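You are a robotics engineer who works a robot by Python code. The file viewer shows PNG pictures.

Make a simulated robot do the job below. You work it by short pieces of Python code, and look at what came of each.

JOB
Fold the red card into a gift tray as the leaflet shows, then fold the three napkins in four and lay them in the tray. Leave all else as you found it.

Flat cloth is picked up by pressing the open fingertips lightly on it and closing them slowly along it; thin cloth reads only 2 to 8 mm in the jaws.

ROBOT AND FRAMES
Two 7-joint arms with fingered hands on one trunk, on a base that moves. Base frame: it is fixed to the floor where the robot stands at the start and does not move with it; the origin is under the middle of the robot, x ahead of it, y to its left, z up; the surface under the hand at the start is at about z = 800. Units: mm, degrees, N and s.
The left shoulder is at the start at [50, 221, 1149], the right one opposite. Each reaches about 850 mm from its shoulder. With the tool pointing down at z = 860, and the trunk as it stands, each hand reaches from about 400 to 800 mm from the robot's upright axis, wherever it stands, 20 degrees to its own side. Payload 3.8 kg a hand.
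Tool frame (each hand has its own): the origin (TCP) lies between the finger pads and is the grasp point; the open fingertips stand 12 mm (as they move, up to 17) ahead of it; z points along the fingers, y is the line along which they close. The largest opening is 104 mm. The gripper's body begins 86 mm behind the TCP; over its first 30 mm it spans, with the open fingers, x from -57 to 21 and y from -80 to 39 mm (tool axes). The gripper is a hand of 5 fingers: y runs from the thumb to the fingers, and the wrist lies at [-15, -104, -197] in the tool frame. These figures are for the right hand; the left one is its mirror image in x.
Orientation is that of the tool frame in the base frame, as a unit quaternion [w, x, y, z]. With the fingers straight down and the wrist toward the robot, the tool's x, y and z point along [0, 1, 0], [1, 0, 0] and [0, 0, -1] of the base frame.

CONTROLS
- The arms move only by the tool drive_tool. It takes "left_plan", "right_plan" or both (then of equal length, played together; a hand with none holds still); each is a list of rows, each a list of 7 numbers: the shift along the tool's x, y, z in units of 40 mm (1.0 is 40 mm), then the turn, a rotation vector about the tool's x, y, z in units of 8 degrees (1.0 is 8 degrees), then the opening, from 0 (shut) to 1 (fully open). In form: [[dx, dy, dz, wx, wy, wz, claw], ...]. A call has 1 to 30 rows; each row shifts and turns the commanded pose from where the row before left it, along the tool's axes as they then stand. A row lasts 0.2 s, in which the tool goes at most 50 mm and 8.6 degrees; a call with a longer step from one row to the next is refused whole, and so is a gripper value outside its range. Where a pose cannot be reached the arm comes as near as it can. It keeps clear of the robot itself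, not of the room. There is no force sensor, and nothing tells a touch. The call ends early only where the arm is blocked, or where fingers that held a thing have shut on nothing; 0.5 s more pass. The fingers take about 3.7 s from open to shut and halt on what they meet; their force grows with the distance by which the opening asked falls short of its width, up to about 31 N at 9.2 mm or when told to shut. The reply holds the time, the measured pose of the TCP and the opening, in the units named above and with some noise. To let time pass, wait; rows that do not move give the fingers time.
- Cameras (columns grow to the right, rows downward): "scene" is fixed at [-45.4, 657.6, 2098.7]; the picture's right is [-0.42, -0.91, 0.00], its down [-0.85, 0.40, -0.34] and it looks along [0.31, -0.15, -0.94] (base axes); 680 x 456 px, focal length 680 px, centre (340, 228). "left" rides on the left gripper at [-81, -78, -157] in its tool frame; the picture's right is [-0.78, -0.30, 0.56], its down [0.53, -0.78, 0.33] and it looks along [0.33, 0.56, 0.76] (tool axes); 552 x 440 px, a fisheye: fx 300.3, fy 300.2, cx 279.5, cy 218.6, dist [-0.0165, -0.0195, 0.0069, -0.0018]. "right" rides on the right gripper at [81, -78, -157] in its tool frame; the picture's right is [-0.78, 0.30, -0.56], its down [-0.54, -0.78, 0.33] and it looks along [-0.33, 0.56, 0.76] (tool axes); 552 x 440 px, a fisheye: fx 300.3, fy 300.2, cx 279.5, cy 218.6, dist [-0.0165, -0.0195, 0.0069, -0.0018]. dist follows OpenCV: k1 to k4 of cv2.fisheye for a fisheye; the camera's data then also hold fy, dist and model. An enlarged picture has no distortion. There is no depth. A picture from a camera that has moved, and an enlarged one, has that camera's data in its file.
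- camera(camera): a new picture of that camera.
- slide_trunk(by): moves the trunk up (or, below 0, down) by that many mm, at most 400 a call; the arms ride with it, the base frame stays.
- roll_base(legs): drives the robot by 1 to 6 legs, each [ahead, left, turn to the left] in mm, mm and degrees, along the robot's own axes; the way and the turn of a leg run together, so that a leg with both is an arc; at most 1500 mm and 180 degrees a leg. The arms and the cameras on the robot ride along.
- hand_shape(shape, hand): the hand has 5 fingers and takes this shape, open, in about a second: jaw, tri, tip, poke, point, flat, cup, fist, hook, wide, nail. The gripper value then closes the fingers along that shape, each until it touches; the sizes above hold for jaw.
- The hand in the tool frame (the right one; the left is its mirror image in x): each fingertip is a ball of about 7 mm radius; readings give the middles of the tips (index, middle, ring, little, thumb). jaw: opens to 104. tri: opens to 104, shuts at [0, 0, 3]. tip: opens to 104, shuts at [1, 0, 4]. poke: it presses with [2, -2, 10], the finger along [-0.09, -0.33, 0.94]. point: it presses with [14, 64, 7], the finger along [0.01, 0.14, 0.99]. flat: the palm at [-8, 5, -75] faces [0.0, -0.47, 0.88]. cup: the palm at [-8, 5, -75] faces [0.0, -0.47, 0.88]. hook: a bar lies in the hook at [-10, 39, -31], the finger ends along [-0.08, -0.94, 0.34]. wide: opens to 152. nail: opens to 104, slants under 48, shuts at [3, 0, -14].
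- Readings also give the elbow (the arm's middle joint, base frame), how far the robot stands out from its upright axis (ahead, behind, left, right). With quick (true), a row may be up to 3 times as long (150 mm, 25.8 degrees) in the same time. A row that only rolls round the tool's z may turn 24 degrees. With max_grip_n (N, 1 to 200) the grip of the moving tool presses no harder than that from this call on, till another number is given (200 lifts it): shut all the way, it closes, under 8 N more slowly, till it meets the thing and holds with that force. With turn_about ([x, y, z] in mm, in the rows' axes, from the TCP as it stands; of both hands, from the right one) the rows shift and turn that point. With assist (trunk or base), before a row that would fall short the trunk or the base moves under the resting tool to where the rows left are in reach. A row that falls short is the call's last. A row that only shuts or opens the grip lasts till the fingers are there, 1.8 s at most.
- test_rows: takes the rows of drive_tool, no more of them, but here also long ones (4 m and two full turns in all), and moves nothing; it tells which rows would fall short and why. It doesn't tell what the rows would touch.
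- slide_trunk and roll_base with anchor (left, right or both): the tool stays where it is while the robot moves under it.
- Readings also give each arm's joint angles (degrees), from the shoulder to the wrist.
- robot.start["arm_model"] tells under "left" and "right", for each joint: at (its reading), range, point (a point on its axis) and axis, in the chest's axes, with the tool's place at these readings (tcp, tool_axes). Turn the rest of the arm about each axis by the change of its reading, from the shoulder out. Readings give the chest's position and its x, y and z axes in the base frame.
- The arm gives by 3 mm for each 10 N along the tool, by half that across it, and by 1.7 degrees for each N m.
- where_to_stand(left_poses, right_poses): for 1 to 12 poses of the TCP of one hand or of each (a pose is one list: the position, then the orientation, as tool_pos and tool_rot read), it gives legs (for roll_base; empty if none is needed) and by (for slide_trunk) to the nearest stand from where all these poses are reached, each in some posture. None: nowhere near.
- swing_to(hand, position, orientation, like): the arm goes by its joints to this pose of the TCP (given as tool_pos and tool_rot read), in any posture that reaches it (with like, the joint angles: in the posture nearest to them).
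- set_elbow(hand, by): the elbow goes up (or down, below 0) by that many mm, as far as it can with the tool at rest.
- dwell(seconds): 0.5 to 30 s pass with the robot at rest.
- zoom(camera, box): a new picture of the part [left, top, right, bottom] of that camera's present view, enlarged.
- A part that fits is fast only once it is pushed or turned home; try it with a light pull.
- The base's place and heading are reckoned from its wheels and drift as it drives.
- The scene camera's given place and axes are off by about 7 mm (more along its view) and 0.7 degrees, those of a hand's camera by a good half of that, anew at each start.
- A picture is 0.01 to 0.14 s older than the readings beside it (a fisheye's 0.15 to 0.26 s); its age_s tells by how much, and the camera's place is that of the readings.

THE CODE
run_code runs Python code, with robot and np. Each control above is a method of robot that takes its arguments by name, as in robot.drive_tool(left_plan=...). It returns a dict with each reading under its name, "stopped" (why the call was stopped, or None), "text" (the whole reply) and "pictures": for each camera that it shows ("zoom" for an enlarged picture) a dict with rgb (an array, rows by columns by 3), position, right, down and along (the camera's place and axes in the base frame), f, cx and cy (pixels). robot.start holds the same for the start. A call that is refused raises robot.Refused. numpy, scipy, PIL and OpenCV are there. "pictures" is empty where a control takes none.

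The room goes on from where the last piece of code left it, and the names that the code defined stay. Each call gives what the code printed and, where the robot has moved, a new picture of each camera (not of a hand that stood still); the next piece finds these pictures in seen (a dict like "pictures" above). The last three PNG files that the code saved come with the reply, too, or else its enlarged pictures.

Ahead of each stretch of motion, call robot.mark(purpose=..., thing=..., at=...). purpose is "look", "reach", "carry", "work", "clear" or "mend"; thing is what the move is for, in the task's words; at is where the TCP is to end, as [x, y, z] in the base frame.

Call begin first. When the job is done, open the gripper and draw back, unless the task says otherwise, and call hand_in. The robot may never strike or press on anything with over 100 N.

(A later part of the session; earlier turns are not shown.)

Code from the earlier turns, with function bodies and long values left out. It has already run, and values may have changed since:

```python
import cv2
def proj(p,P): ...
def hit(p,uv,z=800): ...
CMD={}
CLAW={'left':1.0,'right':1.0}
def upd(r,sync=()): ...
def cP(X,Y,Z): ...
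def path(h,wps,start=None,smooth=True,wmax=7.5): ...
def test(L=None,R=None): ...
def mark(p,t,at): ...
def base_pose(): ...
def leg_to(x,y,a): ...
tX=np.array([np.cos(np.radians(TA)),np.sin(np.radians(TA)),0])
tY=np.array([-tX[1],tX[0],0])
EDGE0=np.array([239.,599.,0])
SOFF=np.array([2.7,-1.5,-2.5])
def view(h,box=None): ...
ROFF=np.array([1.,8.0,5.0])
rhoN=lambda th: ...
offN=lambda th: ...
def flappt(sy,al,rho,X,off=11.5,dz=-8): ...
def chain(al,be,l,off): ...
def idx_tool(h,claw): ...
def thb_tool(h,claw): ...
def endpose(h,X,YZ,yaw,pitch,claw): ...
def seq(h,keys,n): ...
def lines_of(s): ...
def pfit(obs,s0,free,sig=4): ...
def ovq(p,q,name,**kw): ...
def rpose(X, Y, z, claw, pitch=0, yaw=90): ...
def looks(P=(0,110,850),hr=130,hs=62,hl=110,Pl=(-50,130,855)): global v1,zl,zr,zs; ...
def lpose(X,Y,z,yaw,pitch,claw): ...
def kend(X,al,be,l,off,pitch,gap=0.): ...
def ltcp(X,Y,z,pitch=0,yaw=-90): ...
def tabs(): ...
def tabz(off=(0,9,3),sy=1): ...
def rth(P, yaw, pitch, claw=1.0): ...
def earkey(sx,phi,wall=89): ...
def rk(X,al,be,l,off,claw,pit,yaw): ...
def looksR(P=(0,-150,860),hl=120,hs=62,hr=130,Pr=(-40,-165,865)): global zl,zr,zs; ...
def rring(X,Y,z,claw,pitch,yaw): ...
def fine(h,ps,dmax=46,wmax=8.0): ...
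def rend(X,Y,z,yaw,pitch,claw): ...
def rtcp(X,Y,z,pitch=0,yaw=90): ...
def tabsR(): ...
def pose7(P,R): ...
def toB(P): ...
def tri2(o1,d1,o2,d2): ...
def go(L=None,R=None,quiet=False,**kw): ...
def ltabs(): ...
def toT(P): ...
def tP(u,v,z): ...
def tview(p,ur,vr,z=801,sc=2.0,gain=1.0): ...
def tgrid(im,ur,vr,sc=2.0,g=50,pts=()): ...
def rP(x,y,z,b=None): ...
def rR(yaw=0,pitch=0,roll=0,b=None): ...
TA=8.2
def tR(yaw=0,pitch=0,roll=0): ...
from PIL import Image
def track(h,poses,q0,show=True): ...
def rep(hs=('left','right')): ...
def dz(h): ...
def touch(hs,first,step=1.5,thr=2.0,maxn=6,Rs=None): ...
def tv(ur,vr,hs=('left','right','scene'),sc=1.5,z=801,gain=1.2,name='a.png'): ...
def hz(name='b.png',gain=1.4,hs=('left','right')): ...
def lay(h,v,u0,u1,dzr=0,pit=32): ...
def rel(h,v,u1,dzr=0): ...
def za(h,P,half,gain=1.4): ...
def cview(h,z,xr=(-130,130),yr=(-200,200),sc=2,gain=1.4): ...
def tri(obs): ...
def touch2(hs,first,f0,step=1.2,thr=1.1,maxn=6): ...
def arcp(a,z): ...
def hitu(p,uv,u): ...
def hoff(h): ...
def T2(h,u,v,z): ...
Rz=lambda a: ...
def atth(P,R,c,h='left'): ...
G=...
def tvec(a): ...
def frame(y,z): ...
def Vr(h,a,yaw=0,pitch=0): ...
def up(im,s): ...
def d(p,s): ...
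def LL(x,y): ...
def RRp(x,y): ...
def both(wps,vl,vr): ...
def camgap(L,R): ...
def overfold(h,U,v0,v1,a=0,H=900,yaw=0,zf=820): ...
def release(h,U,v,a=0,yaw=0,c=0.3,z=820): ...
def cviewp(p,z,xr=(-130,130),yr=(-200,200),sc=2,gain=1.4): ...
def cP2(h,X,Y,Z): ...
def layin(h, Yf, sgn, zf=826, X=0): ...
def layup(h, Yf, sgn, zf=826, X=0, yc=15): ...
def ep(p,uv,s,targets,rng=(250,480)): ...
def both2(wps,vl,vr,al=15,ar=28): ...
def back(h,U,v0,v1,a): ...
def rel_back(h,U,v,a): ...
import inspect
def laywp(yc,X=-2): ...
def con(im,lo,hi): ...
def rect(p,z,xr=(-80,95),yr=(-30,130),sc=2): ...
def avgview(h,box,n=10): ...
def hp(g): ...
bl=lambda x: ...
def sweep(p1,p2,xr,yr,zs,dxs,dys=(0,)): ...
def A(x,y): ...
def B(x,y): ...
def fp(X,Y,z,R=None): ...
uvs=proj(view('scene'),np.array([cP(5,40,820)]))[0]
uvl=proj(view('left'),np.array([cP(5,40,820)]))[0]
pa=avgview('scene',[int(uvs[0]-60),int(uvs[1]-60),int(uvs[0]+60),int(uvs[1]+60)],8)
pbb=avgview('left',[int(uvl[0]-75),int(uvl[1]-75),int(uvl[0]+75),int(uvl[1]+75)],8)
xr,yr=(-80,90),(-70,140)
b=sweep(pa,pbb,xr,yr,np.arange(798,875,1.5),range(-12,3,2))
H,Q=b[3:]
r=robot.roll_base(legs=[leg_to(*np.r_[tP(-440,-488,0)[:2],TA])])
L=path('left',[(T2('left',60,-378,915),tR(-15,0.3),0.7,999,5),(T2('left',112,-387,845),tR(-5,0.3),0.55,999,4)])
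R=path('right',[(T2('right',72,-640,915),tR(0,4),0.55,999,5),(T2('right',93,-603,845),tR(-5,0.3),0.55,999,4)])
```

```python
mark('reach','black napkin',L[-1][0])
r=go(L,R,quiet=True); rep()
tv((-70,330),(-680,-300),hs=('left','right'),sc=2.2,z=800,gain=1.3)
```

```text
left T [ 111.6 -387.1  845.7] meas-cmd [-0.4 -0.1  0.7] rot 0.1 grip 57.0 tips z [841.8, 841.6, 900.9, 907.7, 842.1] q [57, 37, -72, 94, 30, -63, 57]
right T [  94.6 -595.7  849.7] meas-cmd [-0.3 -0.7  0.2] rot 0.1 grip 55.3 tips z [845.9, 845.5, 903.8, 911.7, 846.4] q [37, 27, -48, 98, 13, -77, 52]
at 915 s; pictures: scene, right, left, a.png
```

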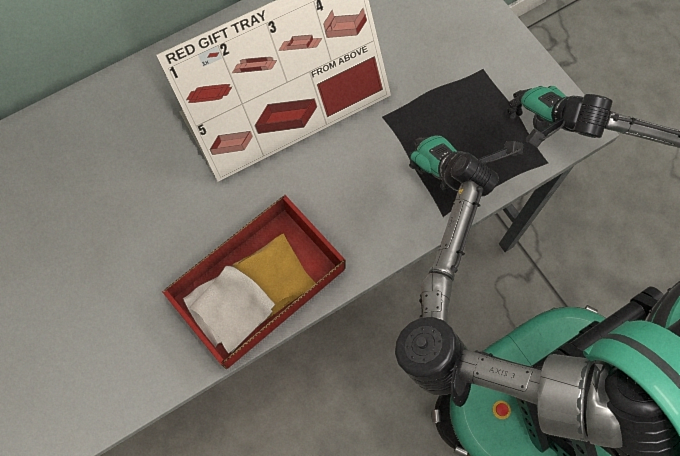

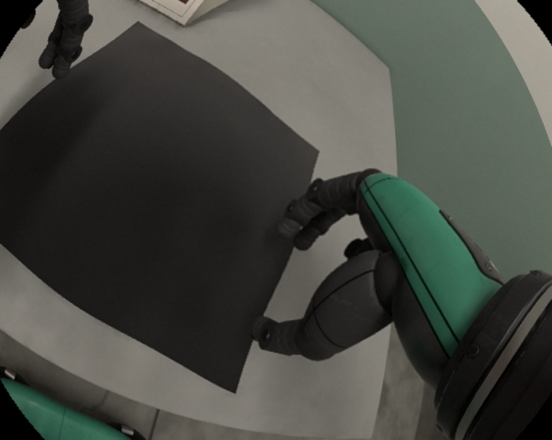

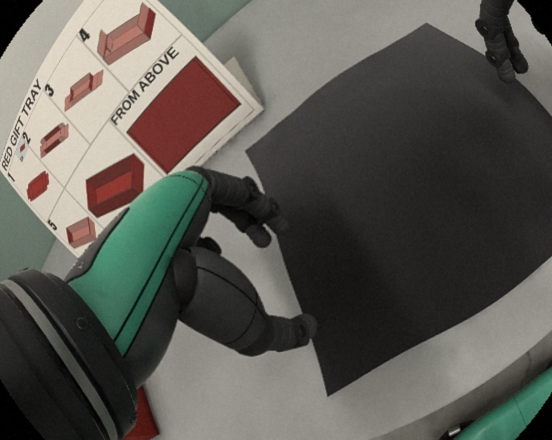

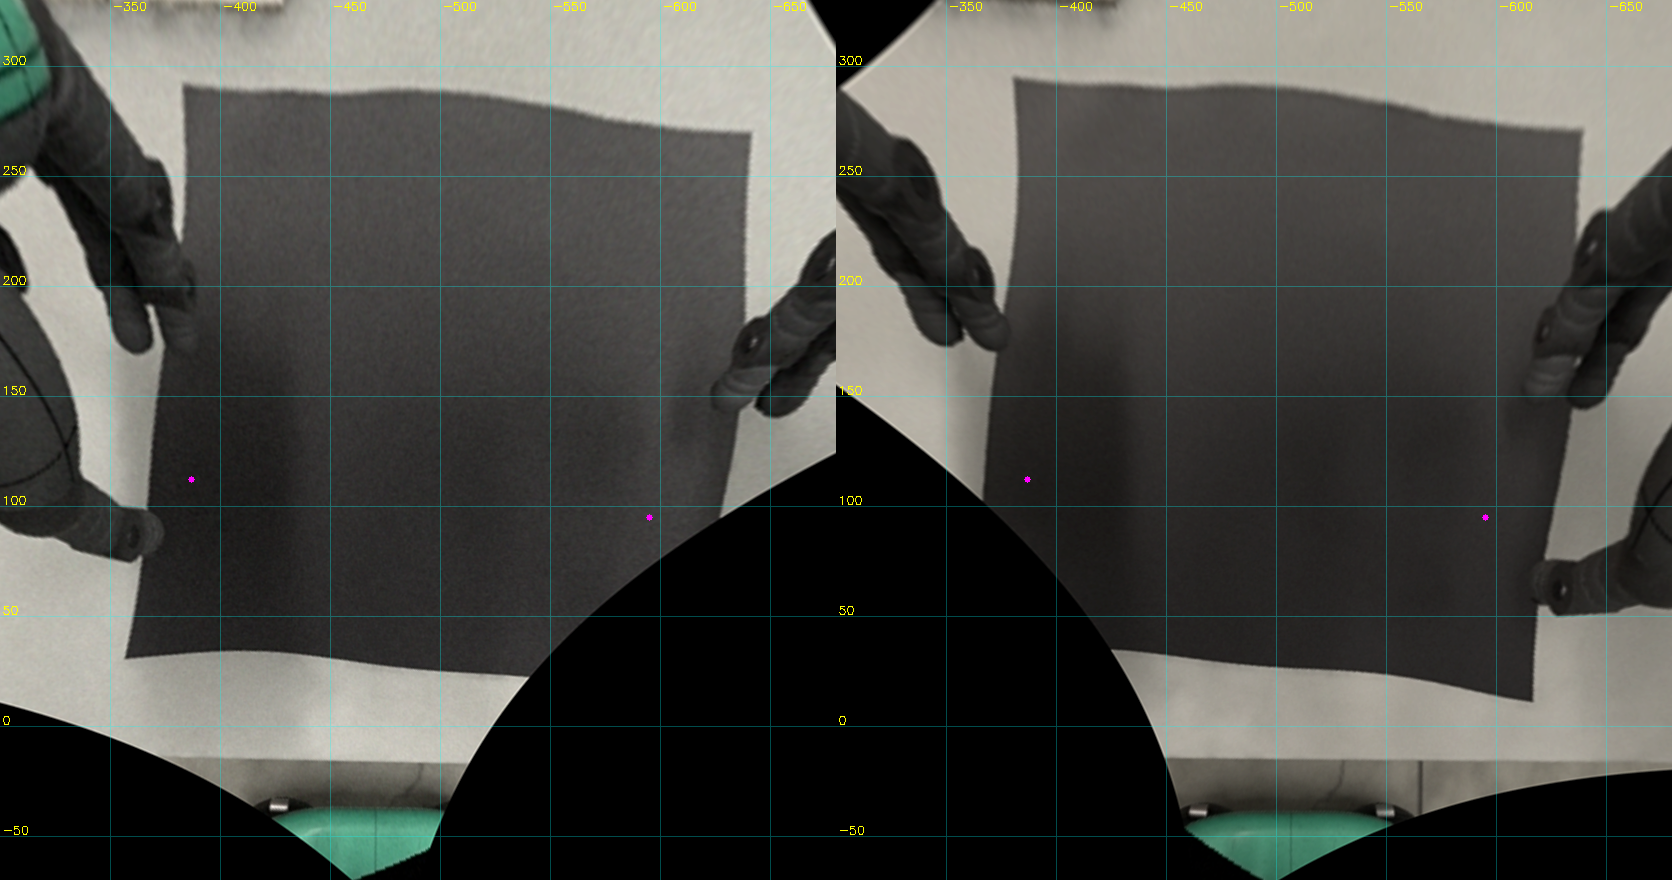

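```python
EDGE0_tray=EDGE0.copy(); SOFF_tray=np.array(SOFF).copy()
EDGE0=EDGE0_tray-12*tX[:len(EDGE0_tray)]
SOFF=SOFF_tray+np.r_[(-10*tX[:2]-9*tY[:2]),0]
print(toT(CMD['left'][0]),toT(CMD['right'][0]))
L=path('left',[(T2('left',124,-388,817),tR(-5,0.3),0.55,999,2),(T2('left',124,-388,810),tR(-5,0.3),0.55,999,2),(T2('left',122,-388,810),tR(-5,0.3),0.55,999,1),(T2('left',49,-386,810),tR(0,0.3),0.55,999,7)])
R=path('right',[(T2('right',105,-603,817),tR(-5,0.3),0.55,999,2),(T2('right',105,-603,810),tR(-5,0.3),0.55,999,2),(T2('right',103.5,-603,810),tR(-5,0.3),0.55,999,1),(T2('right',49,-602,810),tR(0,0.3),0.55,999,7)])
test(L,R)
mark('work','black napkin',L[-1][0])
r=go(L,R,quiet=True); rep()
tv((-70,300),(-680,-300),hs=('left','right','scene'),sc=1.8,z=800,gain=1.4)
```

```text
[ 124. -387.  845.] [ 107.  -595.   849.5]
test 12 rows: every row is in reach
left fingertips at the last pose, as now bent (base frame): [[366.0, 218.0, 807.0], [365.0, 236.0, 807.0], [319.0, 246.0, 866.0], [317.0, 256.0, 873.0], [294.0, 217.0, 807.0]]
right fingertips at the last pose, as now bent (base frame): [[396.0, 30.0, 811.0], [398.0, 12.0, 811.0], [358.0, -10.0, 870.0], [359.0, -22.0, 877.0], [327.0, 10.0, 812.0]]
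left T [  48.8 -386.3  811.3] meas-cmd [-0.2 -0.3  1.3] rot 0.3 grip 56.3 tips z [807.5, 807.3, 866.4, 873.2, 809.0] q [48, 42, -74, 107, 18, -68, 72]
right T [  51.2 -594.5  815.6] meas-cmd [ 0.3 -0.4  1.1] rot 0.3 grip 59.1 tips z [811.9, 812.4, 869.6, 877.5, 811.5] q [29, 33, -50, 106, 10, -73, 54]
at 918 s; pictures: scene, right, left
```

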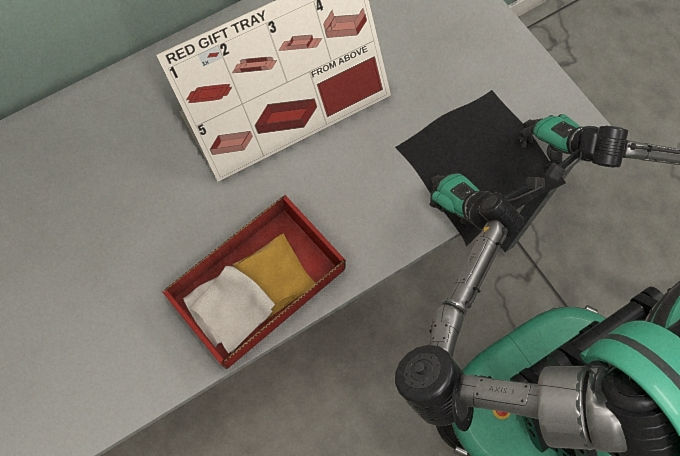

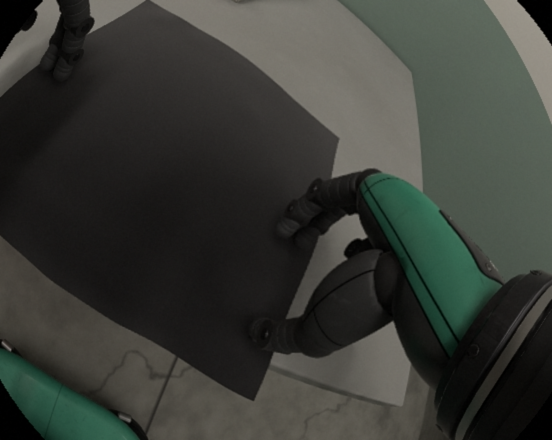

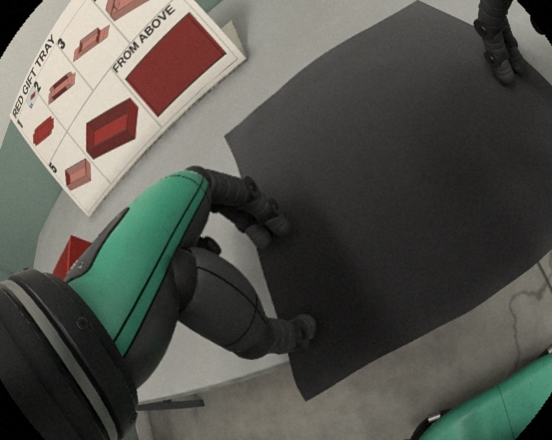

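View /workdir/runs/start0/a.png

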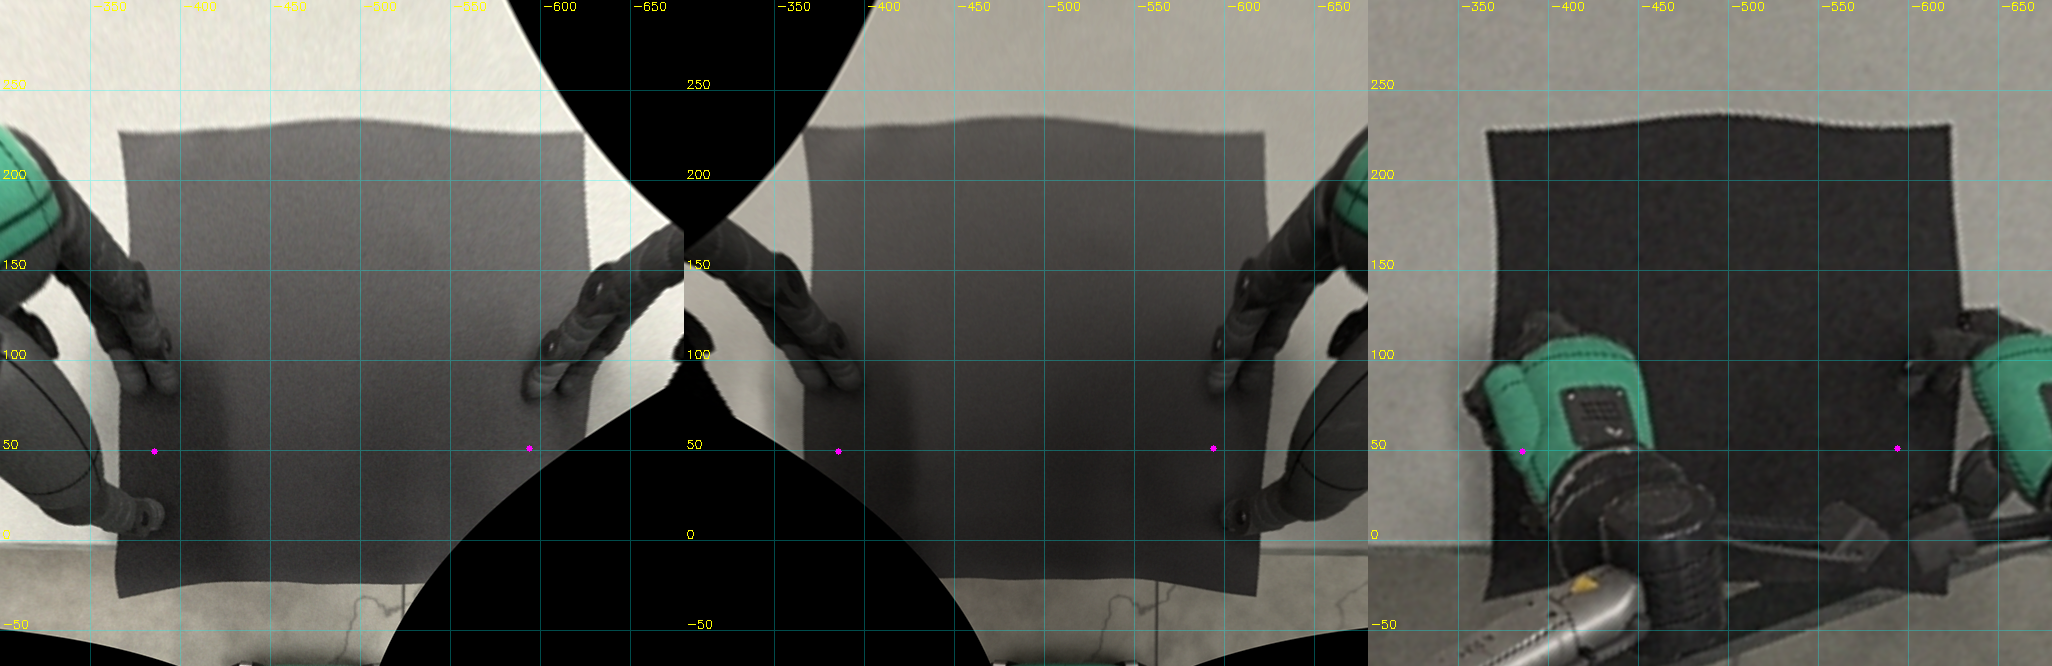

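```python
a=0; vl,vr=-385,-600
wps=[(47,824,3,a,.53,2),(5,850,25,a,.5,3),(-46,838,48,a,.5,4),(-54,812,55,a,.5,2),(-30,794,55,a,.5,3),(8,793,55,a,.5,3),(6.5,800,55,a,.5,2),(2,807,55,a,.5,2),(-3,818,55,a,.5,2),(-3,821,55,a,.44,1),(-7,812,55,a,.12,7),(-8,809.5,55,a,0,3),(-8,809.5,55,a,0,1)]
L,R=both(wps,vl,vr); print(len(L),min(camgap(L,R))); test(L,R)
mark('reach','black napkin',L[-1][0])
r=go(L[:23],R[:23],quiet=True); rep()
pl=view('left',[200,170,420,400]); pr=view('right',[130,170,350,400])
Image.fromarray(np.hstack([cv2.resize(G(pl,1.6) if False else (255*(pl['rgb']/255.)**0.6).astype(np.uint8),(800,800)),cv2.resize((255*(pr['rgb']/255.)**0.6).astype(np.uint8),(800,800))])).save('c.png')
```

```text
35 52
test 35 rows: every row is in reach
left fingertips at the last pose, as now bent (base frame): [[298.0, 209.0, 837.0], [296.0, 227.0, 837.0], [222.0, 233.0, 836.0], [214.0, 243.0, 839.0], [255.0, 212.0, 778.0]]
right fingertips at the last pose, as now bent (base frame): [[327.0, 22.0, 841.0], [330.0, 5.0, 842.0], [260.0, -22.0, 840.0], [256.0, -34.0, 844.0], [288.0, 8.0, 782.0]]
left T [  -3.3 -385.5  818.6] meas-cmd [-0.3 -0.5  0.6] rot 0.1 grip 52.1 tips z [843.4, 843.0, 844.2, 847.2, 789.2] q [29, 42, -91, 104, -69, -80, 116]
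right T [  -1.6 -593.   823.6] meas-cmd [-0.5 -1.1  1.1] rot 0.3 grip 52.1 tips z [848.2, 848.9, 849.1, 852.7, 793.4] q [6, 37, -62, 104, -83, -63, 111]
at 923 s; pictures: scene, right, left, c.png
```

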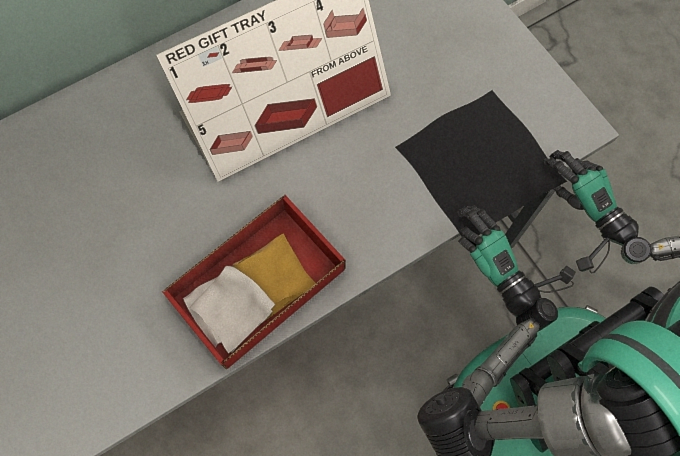

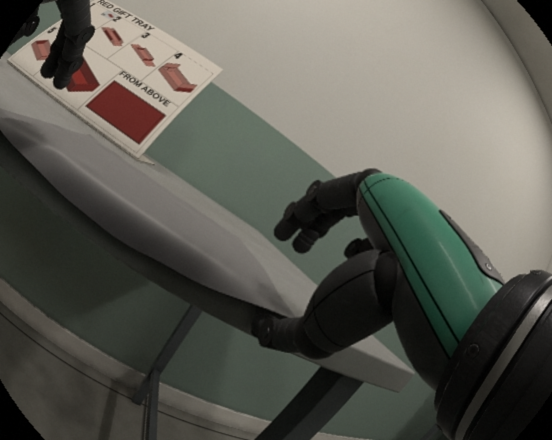

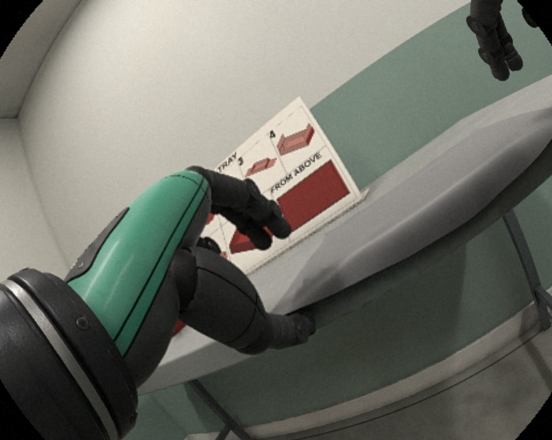

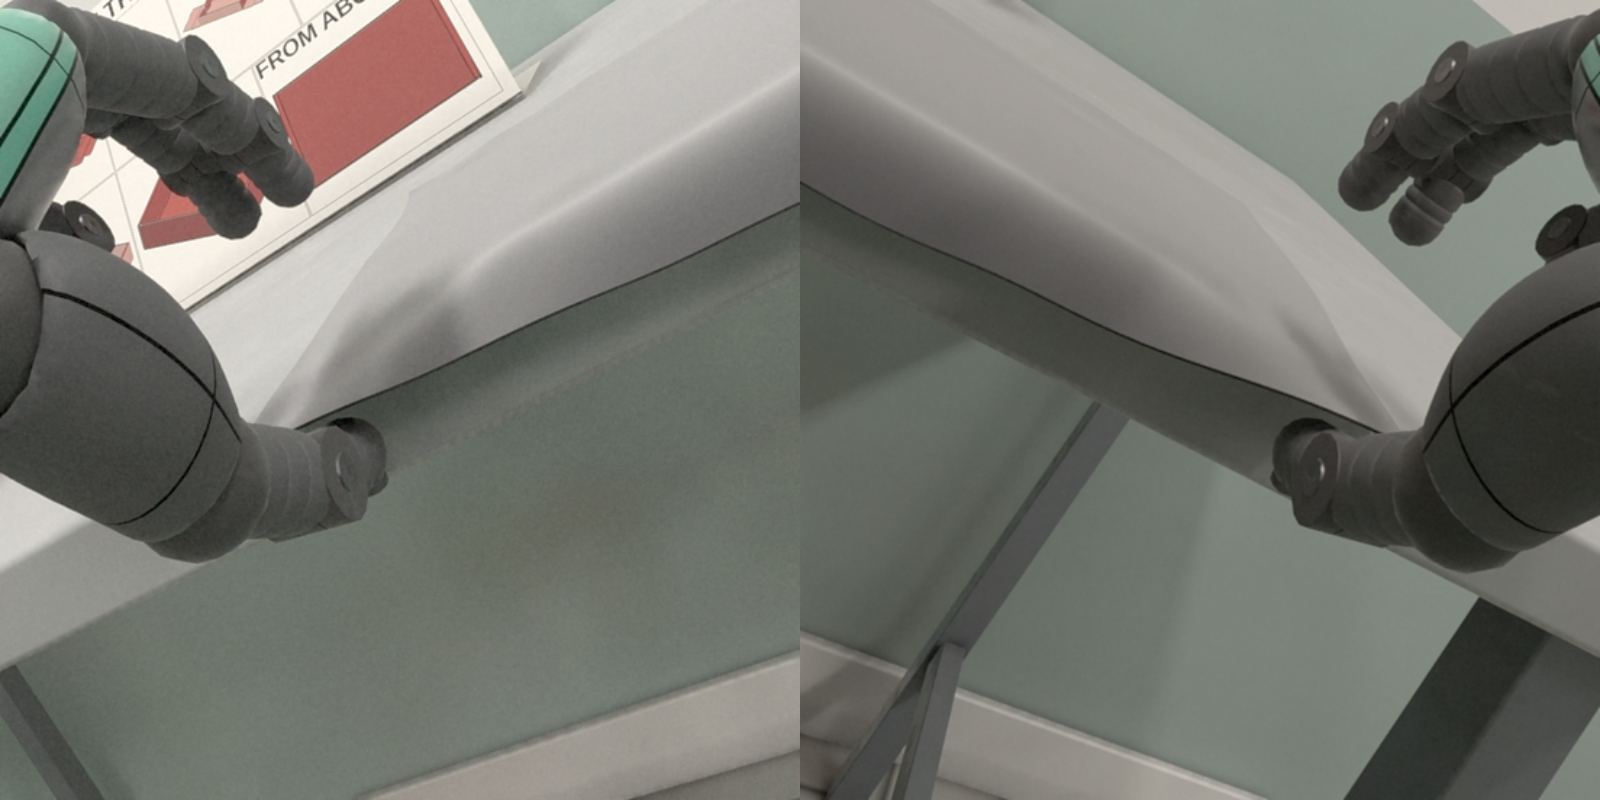

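```python
mark('work','black napkin',L[-1][0])
r=go(L[23:],R[23:],quiet=True); rep()
Lo=overfold('left',201,vl,-386); Ro=overfold('right',201,vr,-602)
r=go(Lo[:4],Ro[:4],quiet=True); rep()
pl=view('left',[200,170,420,400]); pr=view('right',[130,170,350,400])
Image.fromarray(np.hstack([cv2.resize((255*(pl['rgb']/255.)**0.6).astype(np.uint8),(800,800)),cv2.resize((255*(pr['rgb']/255.)**0.6).astype(np.uint8),(800,800))])).save('c.png')
tv((-70,300),(-680,-300),hs=('scene',),sc=2,z=800,name='d.png')
```

```text
left T [  -8.7 -384.9  810.8] meas-cmd [-0.7  0.   1.3] rot 0.1 grip 0.0 tips z [810.6, 807.9, 840.5, 842.5, 802.6] q [28, 42, -91, 103, -70, -81, 117]
right T [  -6.7 -592.5  814.4] meas-cmd [-0.6 -0.6  0.4] rot 0.3 grip 0.0 tips z [814.4, 813.9, 843.9, 847.1, 807.8] q [6, 37, -64, 103, -84, -64, 112]
left T [  13.5 -386.2  862.7] meas-cmd [ 0.2 -0.8  0.7] rot 0.3 grip 0.0 tips z [861.5, 859.3, 910.2, 913.0, 855.0] q [35, 49, -84, 121, -44, -74, 100]
right T [  15.7 -592.8  866.7] meas-cmd [ 0.3 -0.1  0.2] rot 0.2 grip 0.0 tips z [866.0, 864.5, 912.0, 916.1, 860.3] q [9, 41, -55, 121, -50, -60, 85]
at 929 s; pictures: scene, right, left, c.png, d.png
```

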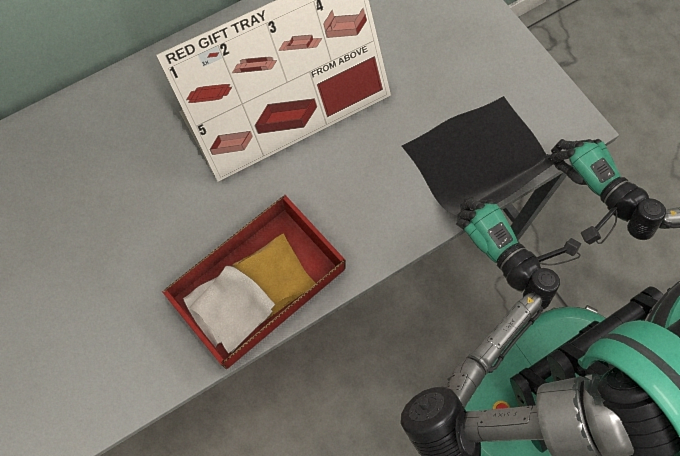

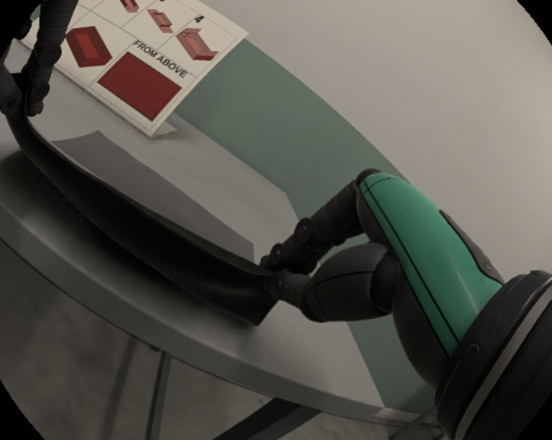

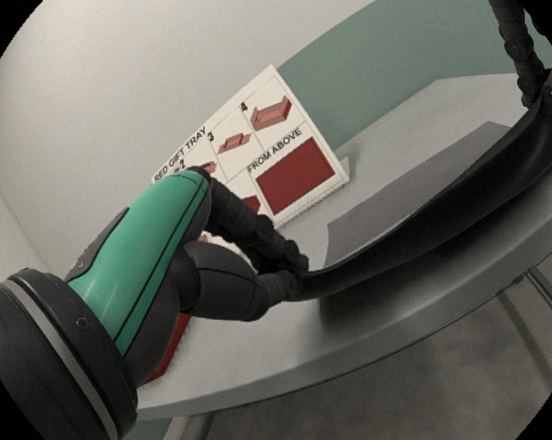

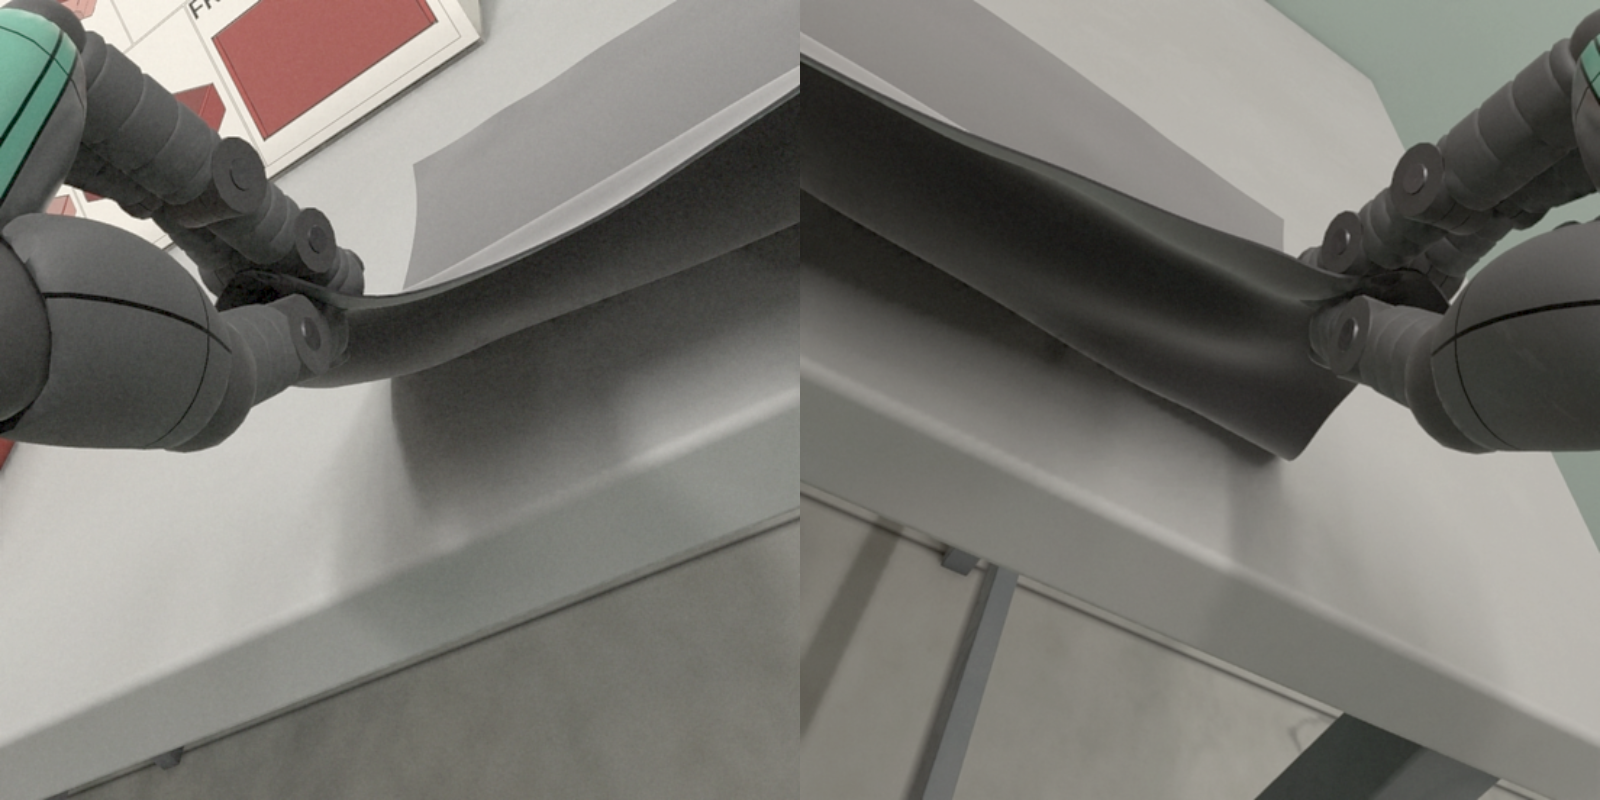

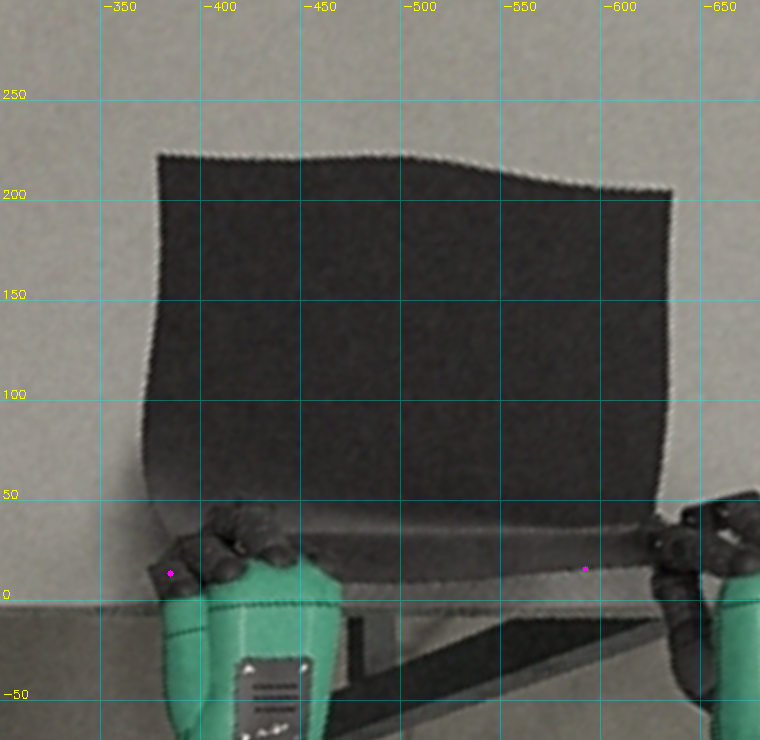

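```python
def seg(h,pts,a=0): return path(h,[(T2(h,u,v,z),Vr(h,a,y,p),0.0,999,n) for u,v,z,y,p,n in pts])
L=seg('left',[(54,-389,896,-1,24,3),(102,-392,902,-2,8,3),(146,-395,880,-3,2,2)])
R=seg('right',[(48,-604,896,-1,24,3),(92,-607,902,-2,8,3),(132,-610,880,-3,2,2)])
print(min(camgap(L,R))); 
mark('work','black napkin',L[-1][0])
r=go(L,R,quiet=True); rep()
tv((-20,300),(-690,-320),hs=('left','right','scene'),sc=1.9,z=800,gain=1.5,name='d.png')
```

```text
52
left T [ 146.6 -395.6  880.6] meas-cmd [ 0.7 -0.6  0.6] rot 0.1 grip 0.0 tips z [877.3, 877.1, 946.8, 950.7, 876.9] q [59, 35, -70, 93, 30, -66, 57]
right T [ 134.  -601.8  885. ] meas-cmd [-0.   0.2  0.5] rot 0.3 grip 0.0 tips z [879.8, 881.1, 950.3, 955.3, 881.4] q [40, 25, -44, 96, 15, -77, 46]
at 931 s; pictures: scene, right, left
```

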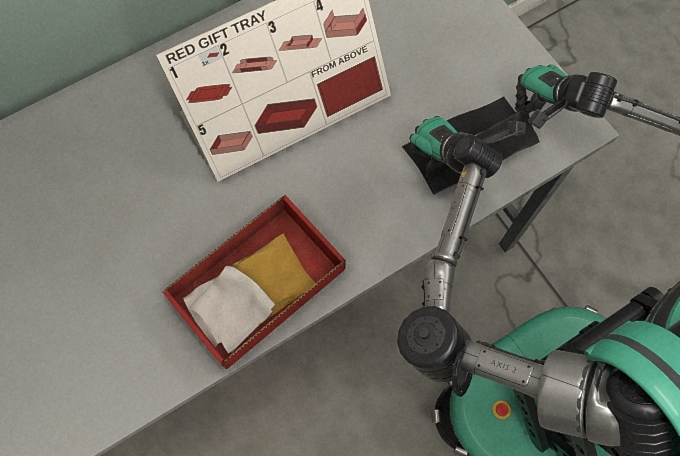

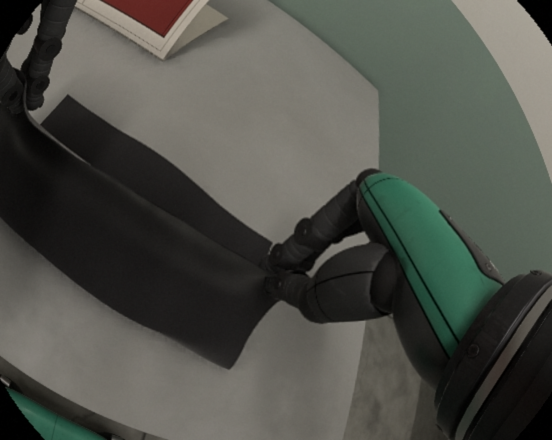

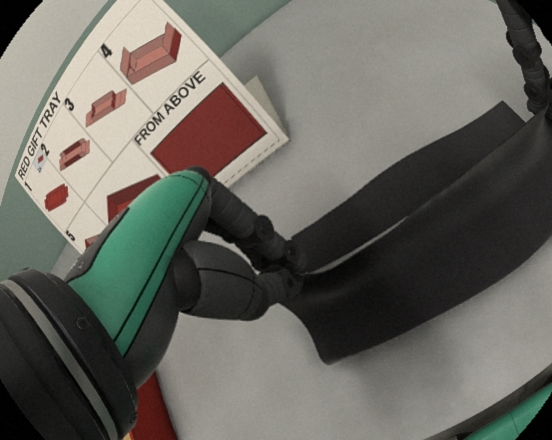

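```python
pl=view('left'); pr=view('right')
print('far right (left cam)',np.round(toT(hit(pl,(503,101),800))),'far left (right cam)',np.round(toT(hit(pr,(68,95),800))))
print('fold L',np.round(toT(hit(pl,(330,364),810))),'fold R',np.round(toT(hit(pr,(231,368),810))))
tv((20,280),(-680,-340),hs=('left','right','scene'),sc=2.1,z=800,gain=1.6,name='e.png')
```

```text
far right (left cam) [ 200. -637.  800.] far left (right cam) [ 224. -378.  800.]
fold L [  91. -370.  810.] fold R [  72. -628.  810.]
at 932 s; pictures: none, as the robot has not moved
```

```python
L=seg('left',[(178,-396,848,-4.5,-3,2),(197,-397,820,-4.5,-7,3)])
R=seg('right',[(159,-612,848,-4.5,-3,2),(177,-613,820,-4.5,-7,3)])
mark('work','black napkin',L[-1][0])
r=go(L,R,quiet=True); rep()
tv((20,280),(-680,-340),hs=('left','right','scene'),sc=1.9,z=800,gain=1.6,name='e.png')
```

```text
left T [ 197.2 -397.6  820.9] meas-cmd [ 0.3 -0.5  0.9] rot 0.2 grip 0.0 tips z [817.2, 817.6, 887.5, 891.5, 818.2] q [62, 20, -70, 62, 41, -59, 40]
right T [ 178.8 -605.4  825.3] meas-cmd [-0.2 -0.4  0.8] rot 0.2 grip 0.0 tips z [819.7, 820.7, 890.9, 896.1, 822.3] q [47, 16, -44, 70, 20, -71, 39]
at 933 s; pictures: scene, right, left, e.png
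```

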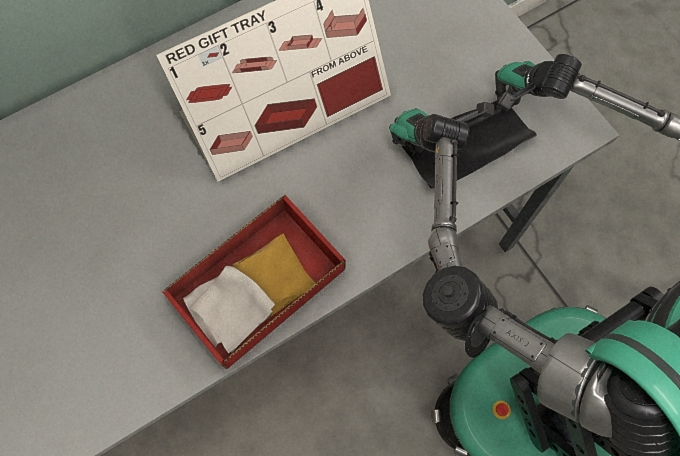

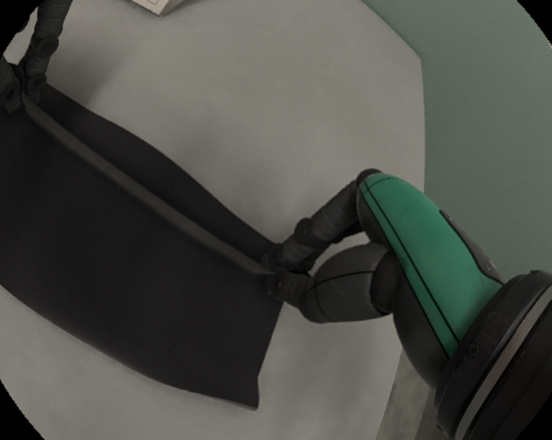

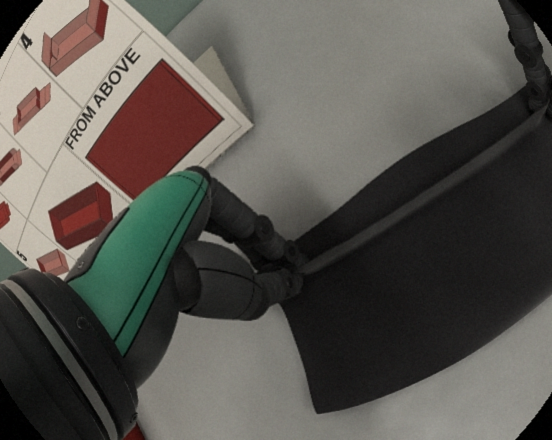

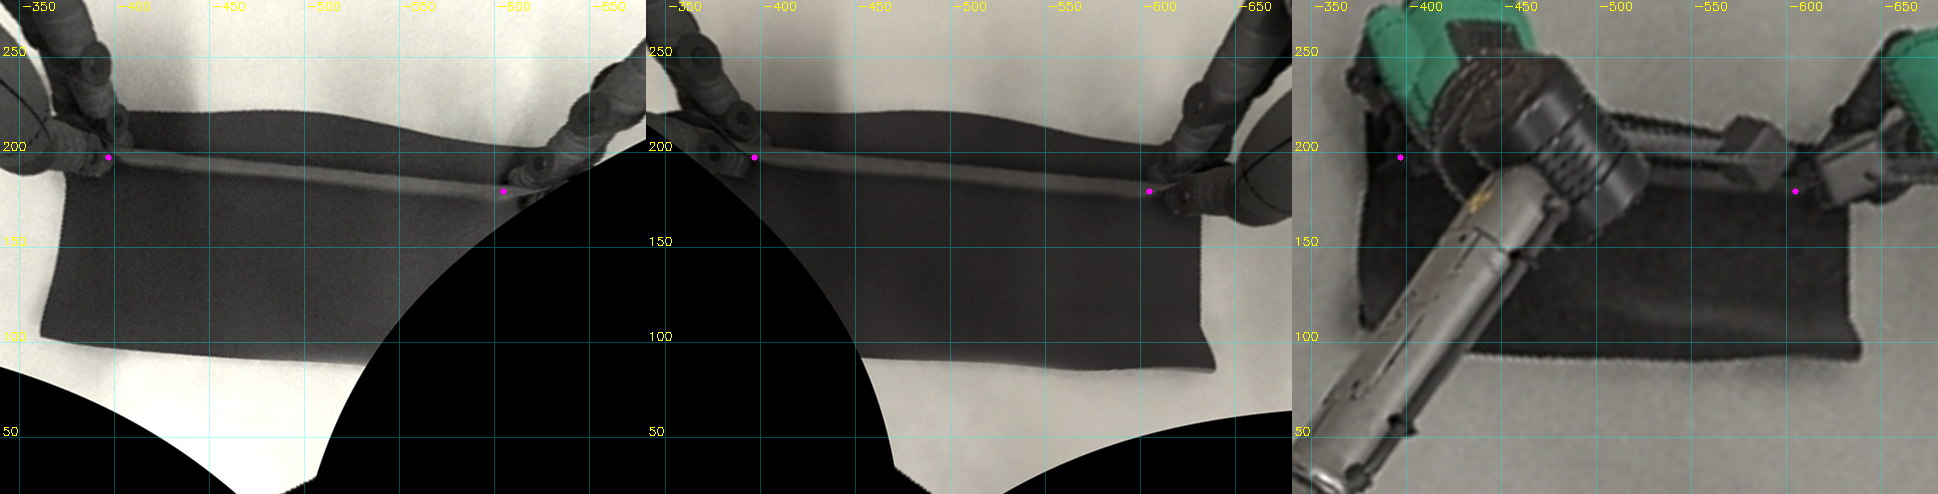

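```python
def gm(p,g=0.5,lo=0,hi=200): return (255*np.clip((p['rgb']-lo)/(hi-lo),0,1)**g).astype(np.uint8)
pl=avgview('left',[230,170,420,340],3); pr=avgview('right',[130,170,320,340],3)
pl2=avgview('left',[440,50,552,180],3); pr2=avgview('right',[0,50,112,180],3)
Image.fromarray(np.vstack([np.hstack([cv2.resize(gm(p,0.6,10,130),(700,700)) for p in (pl,pr)]),np.hstack([cv2.resize(gm(p,0.6,10,130),(700,700)) for p in (pr2,pl2)])])).save('c.png')
```

```text
at 933 s; pictures: c.png
```

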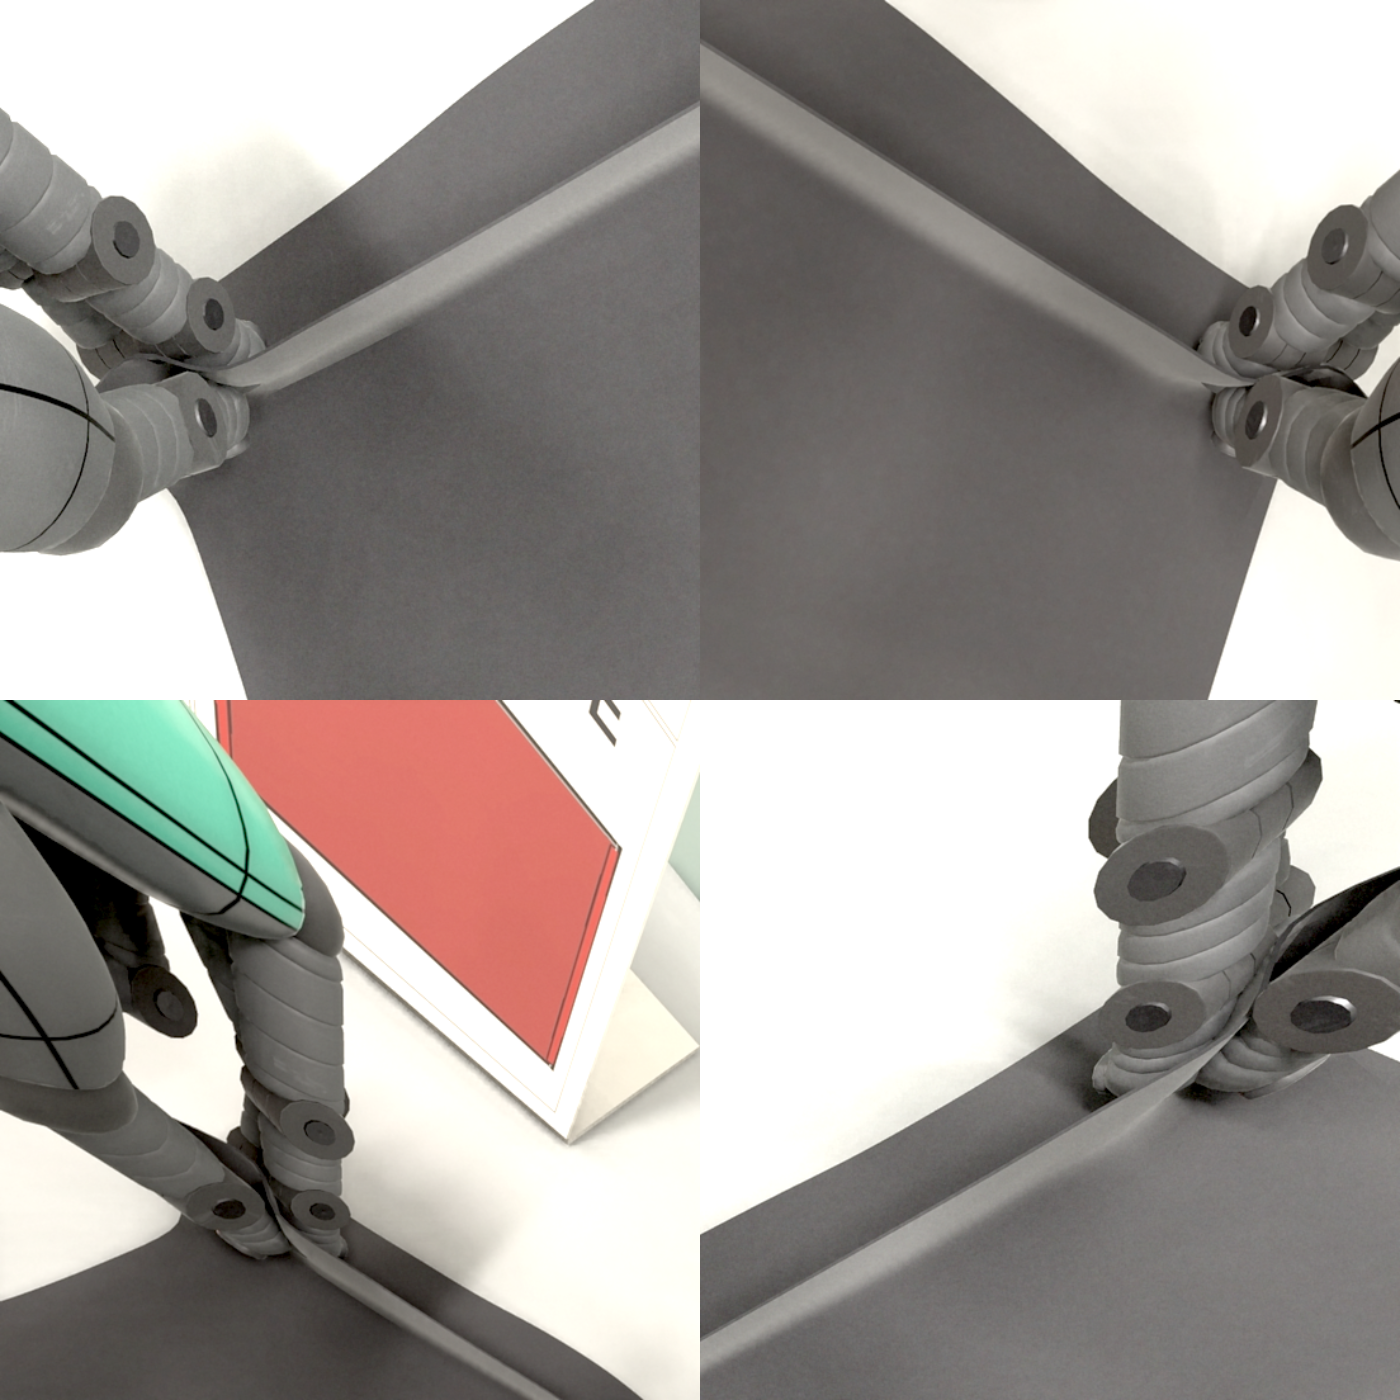

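```python
L=release('left',198,-398,yaw=-4.5); R=release('right',178,-614,yaw=-4.5)
mark('clear','black napkin',L[-1][0])
r=go(L,R,quiet=True); rep()
tv((20,280),(-680,-340),hs=('left','right','scene'),sc=1.9,z=802,gain=1.8,name='e.png')
```

```text
left T [ 212.7 -398.1  871.1] meas-cmd [-0.3 -0.1  1.1] rot 0.3 grip 40.6 tips z [866.8, 866.7, 925.8, 933.3, 868.0] q [65, 24, -70, 70, 37, -59, 45]
right T [ 194.7 -606.6  876.4] meas-cmd [-0.3 -0.6  1.9] rot 0.3 grip 40.2 tips z [871.9, 871.9, 932.3, 937.8, 873.8] q [48, 19, -44, 77, 18, -72, 41]
at 937 s; pictures: scene, right, left, e.png
```

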